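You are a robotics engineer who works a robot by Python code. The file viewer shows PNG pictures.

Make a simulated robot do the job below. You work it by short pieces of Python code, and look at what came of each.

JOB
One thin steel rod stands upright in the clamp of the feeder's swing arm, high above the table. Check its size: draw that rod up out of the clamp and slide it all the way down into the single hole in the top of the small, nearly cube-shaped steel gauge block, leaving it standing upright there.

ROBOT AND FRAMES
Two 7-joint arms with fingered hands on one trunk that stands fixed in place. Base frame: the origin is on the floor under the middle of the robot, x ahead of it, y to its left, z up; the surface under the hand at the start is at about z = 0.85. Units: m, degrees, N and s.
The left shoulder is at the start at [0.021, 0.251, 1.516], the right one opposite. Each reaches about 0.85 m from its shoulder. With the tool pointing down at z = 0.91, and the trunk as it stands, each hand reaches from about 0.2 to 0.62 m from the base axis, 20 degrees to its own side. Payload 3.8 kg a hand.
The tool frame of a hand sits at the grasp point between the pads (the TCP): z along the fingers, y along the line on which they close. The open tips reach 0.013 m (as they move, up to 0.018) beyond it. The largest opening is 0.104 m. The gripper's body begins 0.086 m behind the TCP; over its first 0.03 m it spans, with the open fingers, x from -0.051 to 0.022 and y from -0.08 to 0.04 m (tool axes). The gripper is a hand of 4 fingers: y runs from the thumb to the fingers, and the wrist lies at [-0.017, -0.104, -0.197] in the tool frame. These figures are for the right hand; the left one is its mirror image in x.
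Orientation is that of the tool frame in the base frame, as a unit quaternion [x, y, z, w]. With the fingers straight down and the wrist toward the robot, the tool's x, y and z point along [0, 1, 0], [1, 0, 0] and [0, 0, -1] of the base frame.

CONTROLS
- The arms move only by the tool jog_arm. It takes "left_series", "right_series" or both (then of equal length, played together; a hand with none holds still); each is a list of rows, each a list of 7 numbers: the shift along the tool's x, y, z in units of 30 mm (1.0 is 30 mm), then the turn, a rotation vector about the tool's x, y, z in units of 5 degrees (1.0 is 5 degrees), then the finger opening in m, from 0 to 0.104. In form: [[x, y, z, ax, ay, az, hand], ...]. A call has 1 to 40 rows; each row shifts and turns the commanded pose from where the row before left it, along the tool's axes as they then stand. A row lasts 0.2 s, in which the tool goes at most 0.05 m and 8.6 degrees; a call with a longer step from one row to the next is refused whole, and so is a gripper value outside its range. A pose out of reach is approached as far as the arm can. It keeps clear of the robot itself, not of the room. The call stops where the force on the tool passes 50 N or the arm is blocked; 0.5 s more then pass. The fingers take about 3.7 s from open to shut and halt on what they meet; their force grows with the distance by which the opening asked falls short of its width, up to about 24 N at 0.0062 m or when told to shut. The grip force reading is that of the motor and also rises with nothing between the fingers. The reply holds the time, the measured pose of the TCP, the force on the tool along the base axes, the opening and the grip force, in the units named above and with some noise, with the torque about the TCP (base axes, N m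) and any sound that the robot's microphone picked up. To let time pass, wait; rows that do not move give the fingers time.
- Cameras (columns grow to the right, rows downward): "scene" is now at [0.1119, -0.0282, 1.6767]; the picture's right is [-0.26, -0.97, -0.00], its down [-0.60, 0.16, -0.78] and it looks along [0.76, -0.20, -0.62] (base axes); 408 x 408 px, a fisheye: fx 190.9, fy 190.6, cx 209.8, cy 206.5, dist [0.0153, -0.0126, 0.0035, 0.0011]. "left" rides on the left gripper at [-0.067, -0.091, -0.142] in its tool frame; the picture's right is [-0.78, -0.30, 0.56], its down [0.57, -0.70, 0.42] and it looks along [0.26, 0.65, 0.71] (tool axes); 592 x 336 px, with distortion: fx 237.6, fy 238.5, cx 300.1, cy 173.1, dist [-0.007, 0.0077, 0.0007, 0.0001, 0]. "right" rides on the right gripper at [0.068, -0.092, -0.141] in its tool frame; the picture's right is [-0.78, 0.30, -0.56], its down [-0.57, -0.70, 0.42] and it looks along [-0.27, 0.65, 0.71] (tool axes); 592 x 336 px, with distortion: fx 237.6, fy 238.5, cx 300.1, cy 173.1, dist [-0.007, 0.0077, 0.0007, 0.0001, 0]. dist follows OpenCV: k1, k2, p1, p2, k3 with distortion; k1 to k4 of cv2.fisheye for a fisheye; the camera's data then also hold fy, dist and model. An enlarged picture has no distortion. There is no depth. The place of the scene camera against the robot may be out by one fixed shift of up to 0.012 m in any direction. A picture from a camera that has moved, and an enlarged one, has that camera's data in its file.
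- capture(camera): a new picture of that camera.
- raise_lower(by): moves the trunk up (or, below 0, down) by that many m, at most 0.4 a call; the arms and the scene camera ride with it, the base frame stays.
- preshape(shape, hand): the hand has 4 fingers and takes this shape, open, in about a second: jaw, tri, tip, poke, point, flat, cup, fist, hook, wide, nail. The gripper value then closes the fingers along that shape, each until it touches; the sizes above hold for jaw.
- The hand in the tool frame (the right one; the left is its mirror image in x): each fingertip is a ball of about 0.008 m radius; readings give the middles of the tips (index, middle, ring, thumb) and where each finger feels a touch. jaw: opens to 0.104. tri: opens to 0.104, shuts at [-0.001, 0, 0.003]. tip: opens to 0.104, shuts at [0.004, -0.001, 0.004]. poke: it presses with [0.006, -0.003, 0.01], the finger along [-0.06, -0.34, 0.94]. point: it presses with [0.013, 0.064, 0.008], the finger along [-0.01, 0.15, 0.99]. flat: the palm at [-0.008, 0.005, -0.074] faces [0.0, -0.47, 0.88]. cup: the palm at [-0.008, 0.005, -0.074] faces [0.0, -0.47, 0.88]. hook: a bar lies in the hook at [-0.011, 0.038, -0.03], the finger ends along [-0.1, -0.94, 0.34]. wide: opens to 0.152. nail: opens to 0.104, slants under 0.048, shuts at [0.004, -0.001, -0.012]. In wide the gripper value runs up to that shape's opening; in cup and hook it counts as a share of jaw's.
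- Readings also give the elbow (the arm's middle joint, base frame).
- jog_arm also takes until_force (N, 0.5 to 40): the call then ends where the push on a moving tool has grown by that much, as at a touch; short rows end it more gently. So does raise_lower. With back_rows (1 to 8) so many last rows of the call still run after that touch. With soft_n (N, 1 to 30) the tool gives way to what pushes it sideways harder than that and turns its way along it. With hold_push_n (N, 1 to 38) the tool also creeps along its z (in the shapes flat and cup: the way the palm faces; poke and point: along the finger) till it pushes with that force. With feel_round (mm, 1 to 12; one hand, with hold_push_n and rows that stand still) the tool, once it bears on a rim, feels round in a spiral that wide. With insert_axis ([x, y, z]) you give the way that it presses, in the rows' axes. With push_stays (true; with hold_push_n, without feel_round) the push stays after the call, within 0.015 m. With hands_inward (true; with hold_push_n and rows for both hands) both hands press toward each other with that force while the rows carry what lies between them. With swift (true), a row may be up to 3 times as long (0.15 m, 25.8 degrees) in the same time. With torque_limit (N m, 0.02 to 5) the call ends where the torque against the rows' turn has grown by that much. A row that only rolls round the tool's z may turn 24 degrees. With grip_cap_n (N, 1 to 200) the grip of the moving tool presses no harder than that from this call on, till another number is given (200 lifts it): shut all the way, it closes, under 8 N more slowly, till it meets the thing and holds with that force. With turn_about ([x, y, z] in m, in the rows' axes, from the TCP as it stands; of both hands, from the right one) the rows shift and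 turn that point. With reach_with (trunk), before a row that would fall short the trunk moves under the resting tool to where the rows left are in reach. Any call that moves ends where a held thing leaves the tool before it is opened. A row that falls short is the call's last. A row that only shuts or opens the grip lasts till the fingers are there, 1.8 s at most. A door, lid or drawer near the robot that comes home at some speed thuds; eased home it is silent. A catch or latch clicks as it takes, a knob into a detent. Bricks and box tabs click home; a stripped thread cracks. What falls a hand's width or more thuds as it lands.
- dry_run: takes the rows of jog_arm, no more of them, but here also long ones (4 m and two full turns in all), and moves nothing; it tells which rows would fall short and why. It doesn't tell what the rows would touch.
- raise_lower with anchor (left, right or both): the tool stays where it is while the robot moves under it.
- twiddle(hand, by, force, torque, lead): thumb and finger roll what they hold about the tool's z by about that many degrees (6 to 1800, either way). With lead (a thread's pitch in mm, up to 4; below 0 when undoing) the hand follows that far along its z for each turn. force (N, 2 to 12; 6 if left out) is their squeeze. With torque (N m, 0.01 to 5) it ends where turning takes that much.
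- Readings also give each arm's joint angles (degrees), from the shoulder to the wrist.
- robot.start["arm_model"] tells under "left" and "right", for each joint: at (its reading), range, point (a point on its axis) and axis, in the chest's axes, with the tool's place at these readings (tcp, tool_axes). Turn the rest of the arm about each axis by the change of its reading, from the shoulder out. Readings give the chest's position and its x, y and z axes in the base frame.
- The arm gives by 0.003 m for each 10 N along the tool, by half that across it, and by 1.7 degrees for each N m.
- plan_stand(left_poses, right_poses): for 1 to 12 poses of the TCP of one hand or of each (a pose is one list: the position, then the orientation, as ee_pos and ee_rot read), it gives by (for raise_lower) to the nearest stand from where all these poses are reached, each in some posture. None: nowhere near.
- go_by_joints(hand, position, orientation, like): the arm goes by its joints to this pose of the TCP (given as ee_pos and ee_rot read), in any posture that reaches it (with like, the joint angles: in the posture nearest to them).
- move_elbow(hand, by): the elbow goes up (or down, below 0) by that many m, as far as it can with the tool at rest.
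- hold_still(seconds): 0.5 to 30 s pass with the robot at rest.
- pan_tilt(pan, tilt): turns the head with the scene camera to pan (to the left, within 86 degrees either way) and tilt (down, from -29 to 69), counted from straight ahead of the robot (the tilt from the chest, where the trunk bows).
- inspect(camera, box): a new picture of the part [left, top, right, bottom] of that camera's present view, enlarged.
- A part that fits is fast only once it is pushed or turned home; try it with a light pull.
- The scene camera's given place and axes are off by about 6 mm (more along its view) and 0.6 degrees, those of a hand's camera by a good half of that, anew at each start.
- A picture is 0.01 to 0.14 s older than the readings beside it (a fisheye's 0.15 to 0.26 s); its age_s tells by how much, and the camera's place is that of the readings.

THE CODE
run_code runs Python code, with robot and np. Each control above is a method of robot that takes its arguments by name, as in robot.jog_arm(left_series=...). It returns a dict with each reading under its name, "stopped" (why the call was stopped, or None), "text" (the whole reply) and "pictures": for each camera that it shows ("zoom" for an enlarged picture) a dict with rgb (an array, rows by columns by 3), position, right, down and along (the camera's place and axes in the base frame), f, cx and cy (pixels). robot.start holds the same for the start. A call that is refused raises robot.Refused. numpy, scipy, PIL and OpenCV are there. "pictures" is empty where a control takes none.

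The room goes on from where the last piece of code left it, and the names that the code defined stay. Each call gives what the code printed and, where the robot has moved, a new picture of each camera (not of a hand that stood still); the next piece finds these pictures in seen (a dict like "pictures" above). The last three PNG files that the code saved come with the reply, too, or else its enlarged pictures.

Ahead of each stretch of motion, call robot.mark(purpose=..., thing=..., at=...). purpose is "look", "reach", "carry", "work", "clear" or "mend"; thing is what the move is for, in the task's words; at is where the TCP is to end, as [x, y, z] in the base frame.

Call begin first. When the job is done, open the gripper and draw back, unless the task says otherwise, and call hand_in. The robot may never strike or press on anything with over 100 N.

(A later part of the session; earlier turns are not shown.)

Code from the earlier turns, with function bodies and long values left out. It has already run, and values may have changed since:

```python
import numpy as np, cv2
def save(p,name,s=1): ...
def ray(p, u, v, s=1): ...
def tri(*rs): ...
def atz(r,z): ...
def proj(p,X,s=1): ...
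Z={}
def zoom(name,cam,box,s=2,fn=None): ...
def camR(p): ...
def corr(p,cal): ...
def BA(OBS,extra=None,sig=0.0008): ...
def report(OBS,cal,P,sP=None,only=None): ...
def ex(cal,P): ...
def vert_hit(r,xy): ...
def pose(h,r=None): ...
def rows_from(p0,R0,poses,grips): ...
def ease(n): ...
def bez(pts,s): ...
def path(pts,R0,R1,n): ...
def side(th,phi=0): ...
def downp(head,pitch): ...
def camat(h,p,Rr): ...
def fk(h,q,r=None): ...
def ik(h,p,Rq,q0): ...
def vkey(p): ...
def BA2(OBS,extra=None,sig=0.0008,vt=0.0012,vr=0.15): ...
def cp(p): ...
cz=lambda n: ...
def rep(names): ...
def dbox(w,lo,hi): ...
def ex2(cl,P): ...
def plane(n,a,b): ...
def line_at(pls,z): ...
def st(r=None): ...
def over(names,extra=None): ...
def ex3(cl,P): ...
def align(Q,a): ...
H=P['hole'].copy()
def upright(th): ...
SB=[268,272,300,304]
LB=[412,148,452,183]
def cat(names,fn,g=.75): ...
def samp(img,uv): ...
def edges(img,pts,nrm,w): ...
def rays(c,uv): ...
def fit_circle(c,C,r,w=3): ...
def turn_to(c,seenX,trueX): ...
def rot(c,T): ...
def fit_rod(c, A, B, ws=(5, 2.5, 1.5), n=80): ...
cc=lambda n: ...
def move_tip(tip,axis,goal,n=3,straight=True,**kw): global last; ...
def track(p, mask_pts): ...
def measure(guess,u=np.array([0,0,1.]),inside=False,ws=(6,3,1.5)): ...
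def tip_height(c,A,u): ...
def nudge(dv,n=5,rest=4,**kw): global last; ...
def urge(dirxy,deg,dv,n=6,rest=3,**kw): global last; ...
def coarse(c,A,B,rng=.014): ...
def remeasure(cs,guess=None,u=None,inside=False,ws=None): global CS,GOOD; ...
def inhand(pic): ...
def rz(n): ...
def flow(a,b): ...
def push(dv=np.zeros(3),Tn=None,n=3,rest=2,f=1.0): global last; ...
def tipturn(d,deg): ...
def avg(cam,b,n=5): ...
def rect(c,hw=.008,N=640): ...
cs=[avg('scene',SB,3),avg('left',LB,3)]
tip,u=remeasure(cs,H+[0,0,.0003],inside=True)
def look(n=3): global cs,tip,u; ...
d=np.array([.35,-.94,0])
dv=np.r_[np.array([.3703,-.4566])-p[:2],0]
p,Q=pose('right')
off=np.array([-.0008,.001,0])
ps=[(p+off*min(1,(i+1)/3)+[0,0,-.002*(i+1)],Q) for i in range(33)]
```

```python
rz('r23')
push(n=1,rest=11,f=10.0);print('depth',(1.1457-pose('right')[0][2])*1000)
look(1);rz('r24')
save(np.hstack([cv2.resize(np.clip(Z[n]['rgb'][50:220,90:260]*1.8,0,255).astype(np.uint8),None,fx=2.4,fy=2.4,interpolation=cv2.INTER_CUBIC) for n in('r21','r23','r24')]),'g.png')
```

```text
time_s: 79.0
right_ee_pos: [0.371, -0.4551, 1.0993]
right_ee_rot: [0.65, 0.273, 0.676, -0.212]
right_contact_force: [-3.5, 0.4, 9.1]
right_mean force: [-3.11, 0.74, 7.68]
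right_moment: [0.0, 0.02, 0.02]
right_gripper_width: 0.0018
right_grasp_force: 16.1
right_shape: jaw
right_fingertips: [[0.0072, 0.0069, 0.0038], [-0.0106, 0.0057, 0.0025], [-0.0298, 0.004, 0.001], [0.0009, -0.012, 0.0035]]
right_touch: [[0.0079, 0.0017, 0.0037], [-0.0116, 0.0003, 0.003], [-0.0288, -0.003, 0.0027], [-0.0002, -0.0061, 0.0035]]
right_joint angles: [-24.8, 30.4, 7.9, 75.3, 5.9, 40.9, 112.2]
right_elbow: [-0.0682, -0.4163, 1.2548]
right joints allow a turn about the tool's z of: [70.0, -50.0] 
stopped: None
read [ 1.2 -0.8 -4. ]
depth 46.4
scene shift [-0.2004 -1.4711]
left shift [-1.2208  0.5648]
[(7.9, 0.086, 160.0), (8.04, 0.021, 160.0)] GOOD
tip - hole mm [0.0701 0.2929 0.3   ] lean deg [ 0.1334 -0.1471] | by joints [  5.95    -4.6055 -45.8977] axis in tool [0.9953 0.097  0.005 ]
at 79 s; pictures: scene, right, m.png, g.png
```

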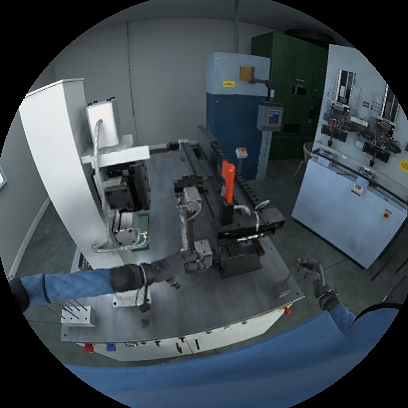

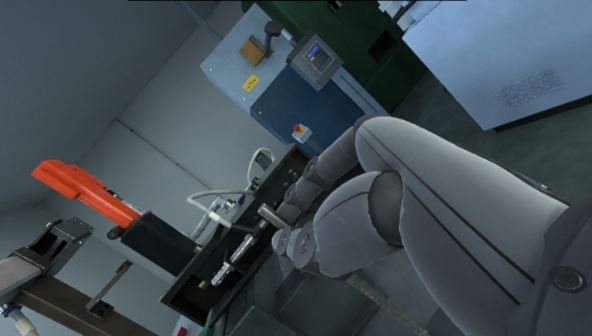

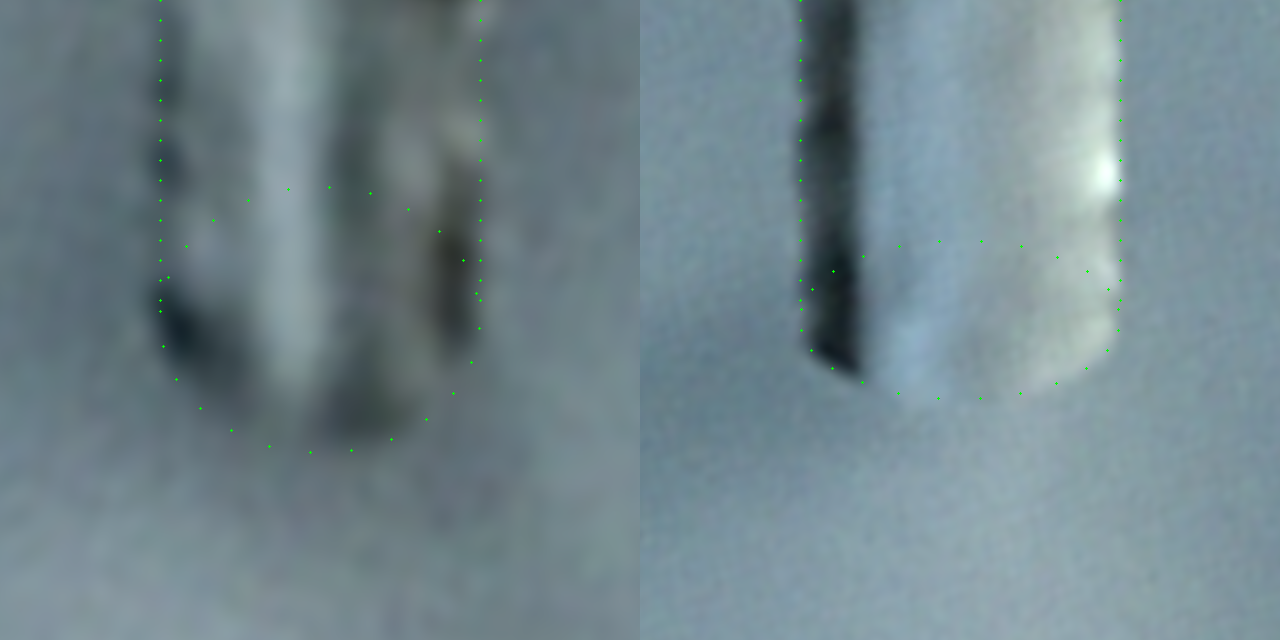

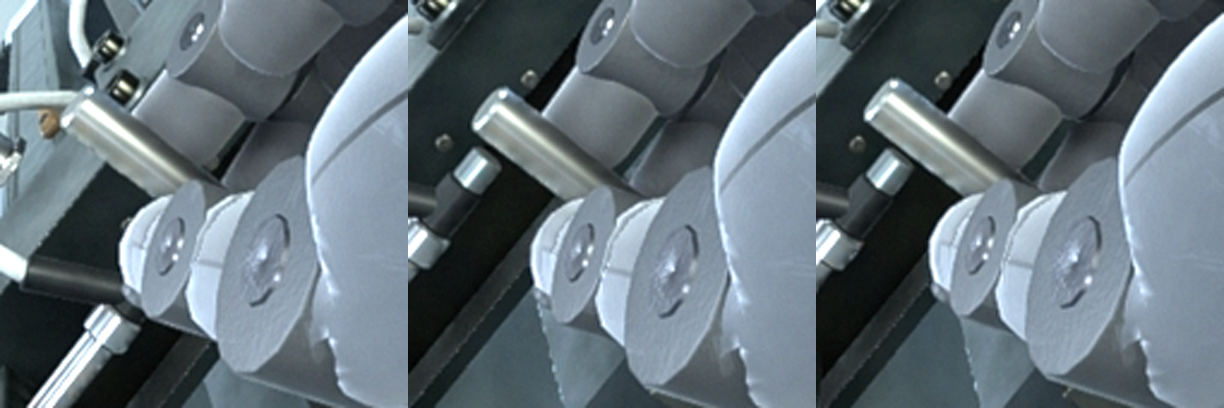

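```python
def top_height(show=True):
    p=robot.inspect(camera='left',box=[365,72,450,175])['pictures']['zoom'];p['cam']='left'
    q=robot.inspect(camera='left',box=LB)['pictures']['zoom'];q['cam']='left';c0,_=track(q,None)
    t=robot.inspect(camera='left',box=[365,70,405,105])['pictures']['zoom'];c=dict(t);c.update({k:c0[k] for k in('position','right','down','along')})
    v=H-c['position'];v[2]=0;v/=np.linalg.norm(v);r=np.cross(v,[0,0,1]);zs_=np.linspace(.225,.175,500);ts=np.linspace(-.02,.02,400)
    im=samp(c['rgb'],proj(c,(H+r*ts[None,:,None]+np.array([0,0,1.])*zs_[:,None,None]).reshape(-1,3)).reshape(500,400,2));im=np.clip(im*1.5,0,255).astype(np.uint8)
    for z in range(180,225,5):
        y=(225-z)*10;cv2.line(im,(110,y),(140,y),(0,255,0),1);cv2.putText(im,str(z),(60,y+5),0,.55,(0,255,0),1)
    return im
i0=top_height()
push(np.array([-.0015,.0004,0]),n=3,rest=7,f=6.0);print('depth',(1.1457-pose('right')[0][2])*1000)
i1=top_height();save(np.hstack([i0,i1]),'t.png')
```

```text
time_s: 81.5
right_ee_pos: [0.3691, -0.4554, 1.09]
right_ee_rot: [0.655, 0.271, 0.672, -0.215]
right_contact_force: [0.2, 0.8, 2.5]
right_mean force: [-0.01, 0.8, 1.08]
right_moment: [-0.02, 0.01, -0.02]
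right_gripper_width: 0.0018
right_grasp_force: 16.0
right_shape: jaw
right_fingertips: [[0.0072, 0.0069, 0.0038], [-0.0106, 0.0057, 0.0025], [-0.0298, 0.004, 0.001], [0.001, -0.0115, 0.0033]]
right_touch: [[0.008, 0.002, 0.0041], [-0.0108, 0.0009, 0.003], [-0.0286, -0.0008, 0.003], [-0.0002, -0.0057, 0.0025]]
right_joint angles: [-24.4, 30.2, 7.4, 73.9, 5.7, 41.5, 111.9]
right_elbow: [-0.0704, -0.4145, 1.2513]
right joints allow a turn about the tool's z of: [70.0, -50.0] 
stopped: None
read [-1.9 -0.3 -9.3]
depth 55.69999999999986
at 82 s; pictures: scene, right, t.png
```

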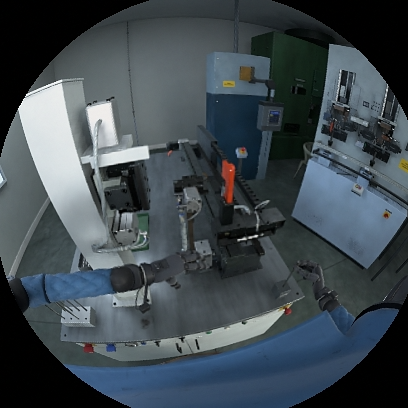

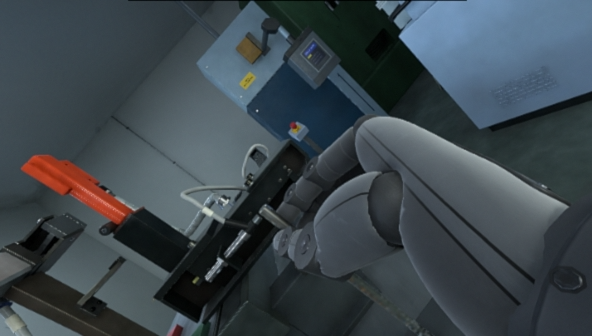

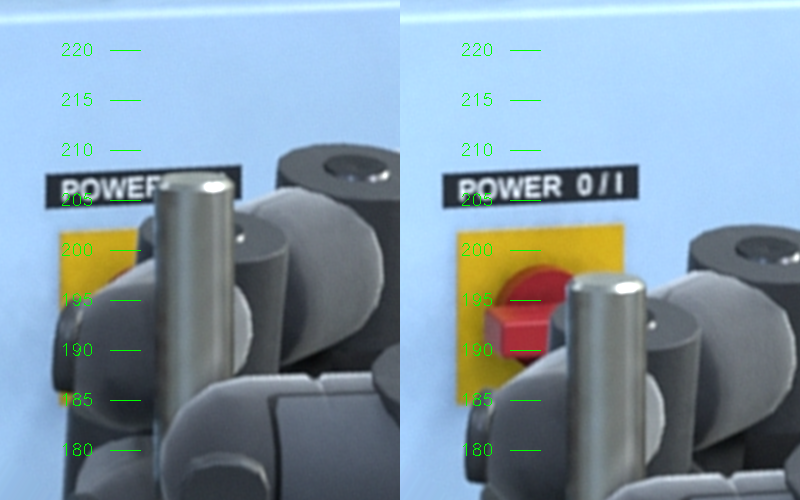

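```python
push(np.array([-.0003,.0003,0]),n=2,rest=12,f=7.0);print('depth',(1.1457-pose('right')[0][2])*1000)
i2=top_height();save(np.hstack([i1,i2]),'t.png')
```

```text
time_s: 84.5
right_ee_pos: [0.368, -0.4547, 1.0814]
right_ee_rot: [0.653, 0.271, 0.674, -0.215]
right_contact_force: [1.6, 0.2, 6.6]
right_mean force: [0.16, 0.39, 3.15]
right_moment: [0.01, 0.04, 0.02]
right_gripper_width: 0.0018
right_grasp_force: 15.9
right_shape: jaw
right_fingertips: [[0.0072, 0.0069, 0.0038], [-0.0106, 0.0057, 0.0025], [-0.03, 0.0043, -0.0007], [0.001, -0.0115, 0.0033]]
right_touch: [[0.0081, 0.0022, 0.0049], [-0.0109, 0.001, 0.0026], [-0.0292, -0.0004, 0.0021], [-0.0011, -0.0063, 0.0034]]
right_joint angles: [-22.9, 29.8, 6.5, 70.8, 5.5, 43.5, 111.7]
right_elbow: [-0.0615, -0.414, 1.2481]
right joints allow a turn about the tool's z of: [70.0, -40.0] 
stopped: None
read [-1.1  0.7 -8.6]
depth 64.30000000000003
at 84 s; pictures: scene, right, t.png
```

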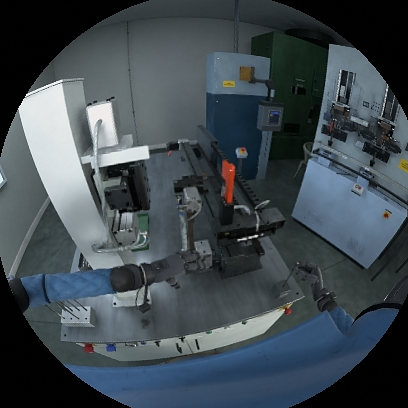

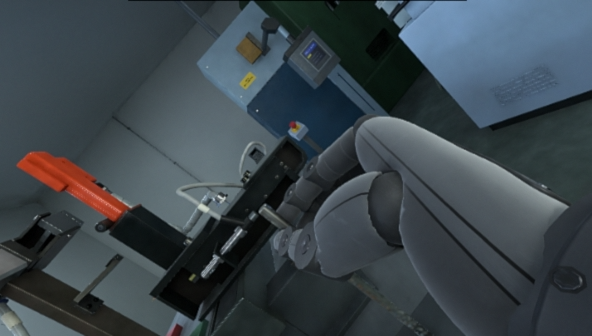

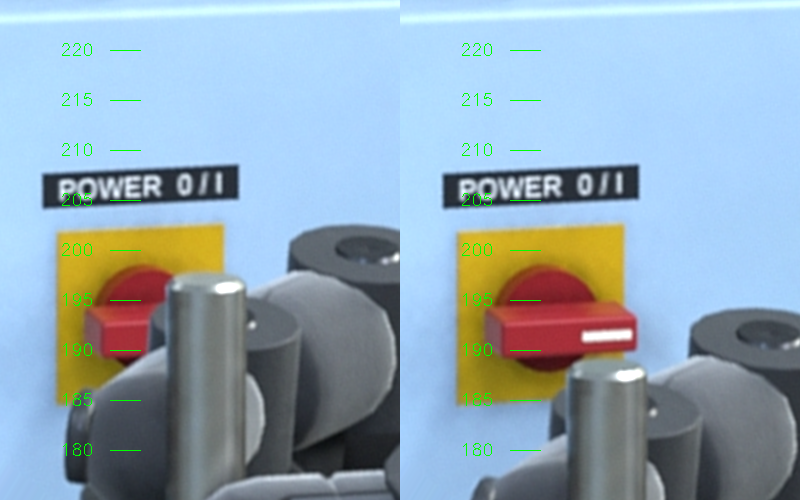

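```python
push(np.array([.0004,.0002,0]),n=2,rest=8,f=9.0);print('depth',(1.1457-pose('right')[0][2])*1000)
i3=top_height();save(np.hstack([i2,i3]),'t.png')
```

```text
time_s: 86.7
right_ee_pos: [0.3683, -0.4547, 1.081]
right_ee_rot: [0.653, 0.271, 0.674, -0.215]
right_contact_force: [-0.8, 0.1, 8.5]
right_mean force: [-0.81, 0.49, 8.1]
right_moment: [0.03, 0.01, 0.01]
right_gripper_width: 0.0014
right_grasp_force: 16.0
right_shape: jaw
right_fingertips: [[0.0071, 0.0075, 0.0035], [-0.0106, 0.0057, 0.0025], [-0.0306, 0.0038, -0.0001], [0.001, -0.0115, 0.0033]]
right_touch: [[0.0081, 0.0025, 0.0046], [-0.0107, 0.0013, 0.0034], [-0.0297, -0.0024, 0.0021], [-0.0008, -0.0057, 0.0027]]
right_joint angles: [-22.6, 29.8, 6.3, 70.5, 5.5, 43.7, 111.8]
right_elbow: [-0.0579, -0.4146, 1.2472]
right joints allow a turn about the tool's z of: [70.0, -40.0] 
stopped: None
read [ 0.3  0.  -0.4]
depth 64.69999999999997
at 87 s; pictures: scene, t.png
```

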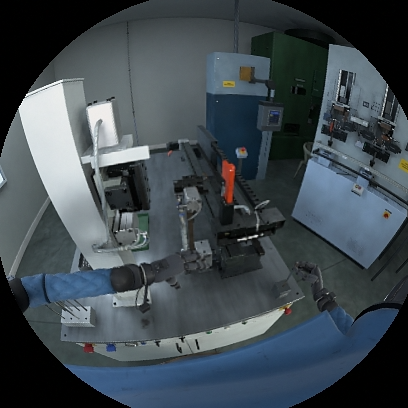

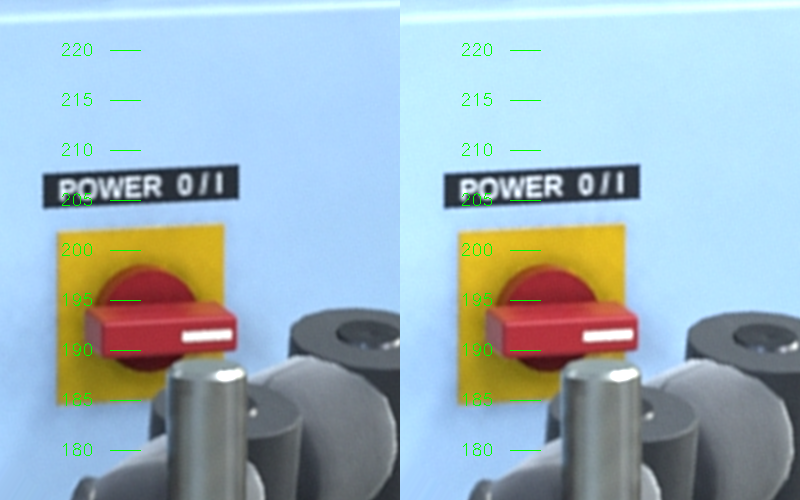

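```python
p,Q=pose('right');zb_=Q.apply([0,0,1.]);zb_[2]=0;zb_/=np.linalg.norm(zb_)
end=p-zb_*.085+[0,0,.10]
rr=[[0,0,0,0,0,0,.05]]+rows_from(p,Q,path([p,p-zb_*.06+[0,0,.01],end],Q,Q,9),.05)
d_=robot.dry_run(right_series=rr)['text'];print(d_)
if d_.startswith('every'):
    robot.mark(purpose='clear',thing='thin steel rod standing in the gauge block',at=[float(a) for a in end])
    last=robot.jog_arm(right_series=rr[:1]);st()
    if last['right_gripper_width']>.03 and not last.get('right_touch'):
        last=robot.jog_arm(right_series=rr[1:]);st()
i4=top_height();zoom('l25','left',[340,45,470,200]);zoom('s25','scene',[255,228,345,318]);cat(['l25','s25'],'v');save(np.hstack([i3,i4]),'t.png')
```

```text
every row is in reach
right fingertips at the last pose, as now bent (base frame): [[0.312, -0.512, 1.185], [0.311, -0.512, 1.167], [0.308, -0.514, 1.148], [0.299, -0.498, 1.176]]
time_s: 89.8
right_ee_pos: [0.3702, -0.455, 1.083]
right_ee_rot: [0.653, 0.271, 0.674, -0.215]
right_contact_force: [0.2, 0.1, 0.7]
right_mean force: [-0.08, 0.38, 0.19]
right_moment: [0.0, 0.01, -0.01]
right_gripper_width: 0.0493
right_grasp_force: 0.1
right_shape: jaw
right_fingertips: [[0.0099, 0.0319, 0.0037], [-0.0114, 0.0337, 0.004], [-0.0317, 0.0329, 0.0004], [-0.0013, -0.0338, 0.0039]]
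right_joint angles: [-22.9, 29.9, 6.4, 71.0, 5.6, 43.4, 111.8]
right_elbow: [-0.0635, -0.4146, 1.2488]
right joints allow a turn about the tool's z of: [70.0, -40.0] 
stopped: None
time_s: 91.9
right_ee_pos: [0.3051, -0.5086, 1.1796]
right_ee_rot: [0.654, 0.272, 0.672, -0.214]
right_contact_force: [0.1, -0.2, -0.5]
right_moment: [0.01, -0.02, 0.0]
right_gripper_width: 0.0497
right_grasp_force: 0.1
right_shape: jaw
right_fingertips: [[0.0099, 0.0319, 0.0037], [-0.0114, 0.0337, 0.004], [-0.0317, 0.0329, 0.0004], [-0.0013, -0.0338, 0.0039]]
right_joint angles: [-45.8, 37.2, 21.4, 90.9, 12.8, 39.5, 116.9]
right_elbow: [-0.1404, -0.4534, 1.3238]
right joints allow a turn about the tool's z of: [40.0, -90.0] 
stopped: None
at 92 s; pictures: scene, right, vl25.png, vs25.png, t.png
```

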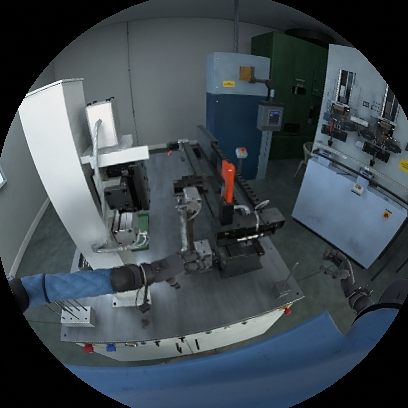

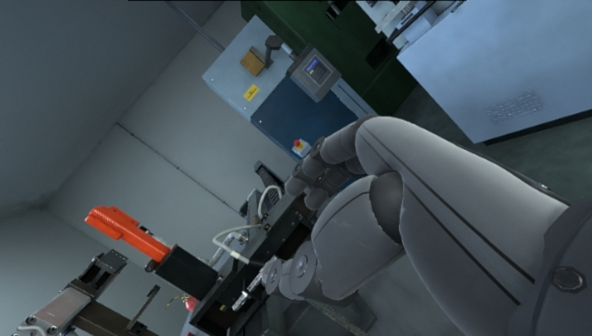

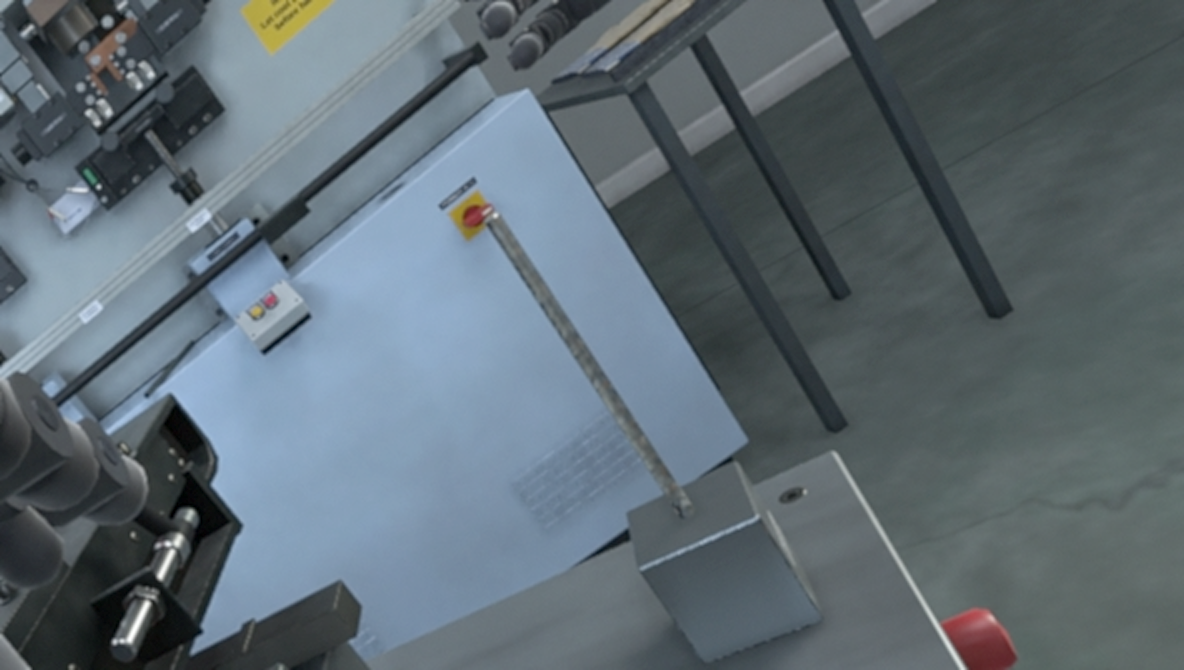

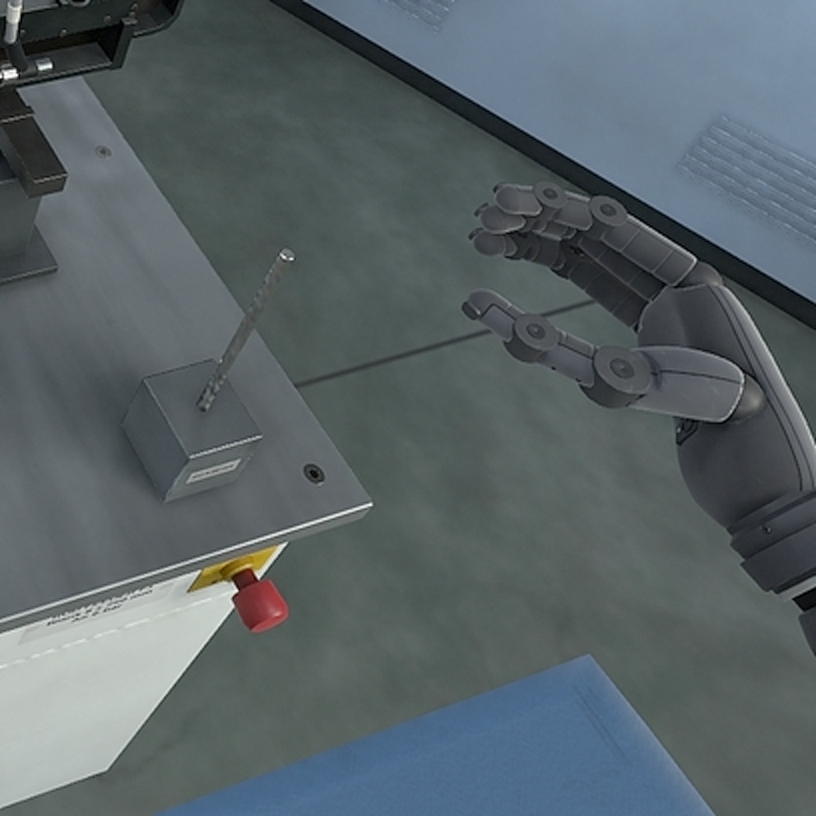

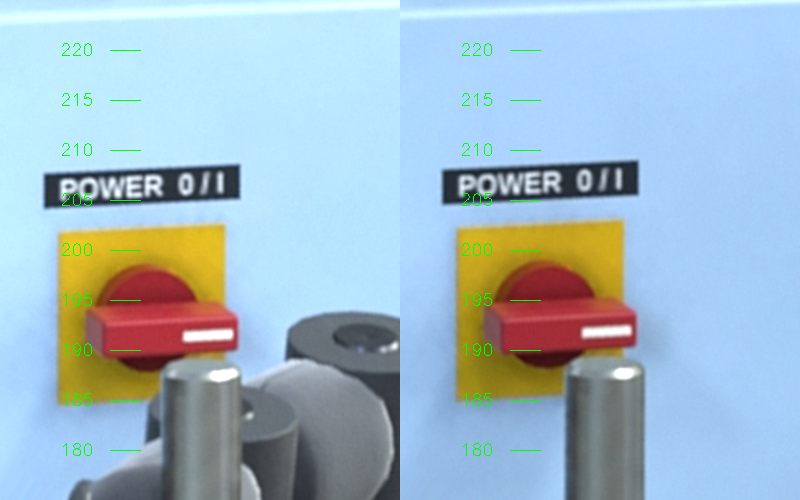

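Request:
hand_in()

```text
Handed in.
```

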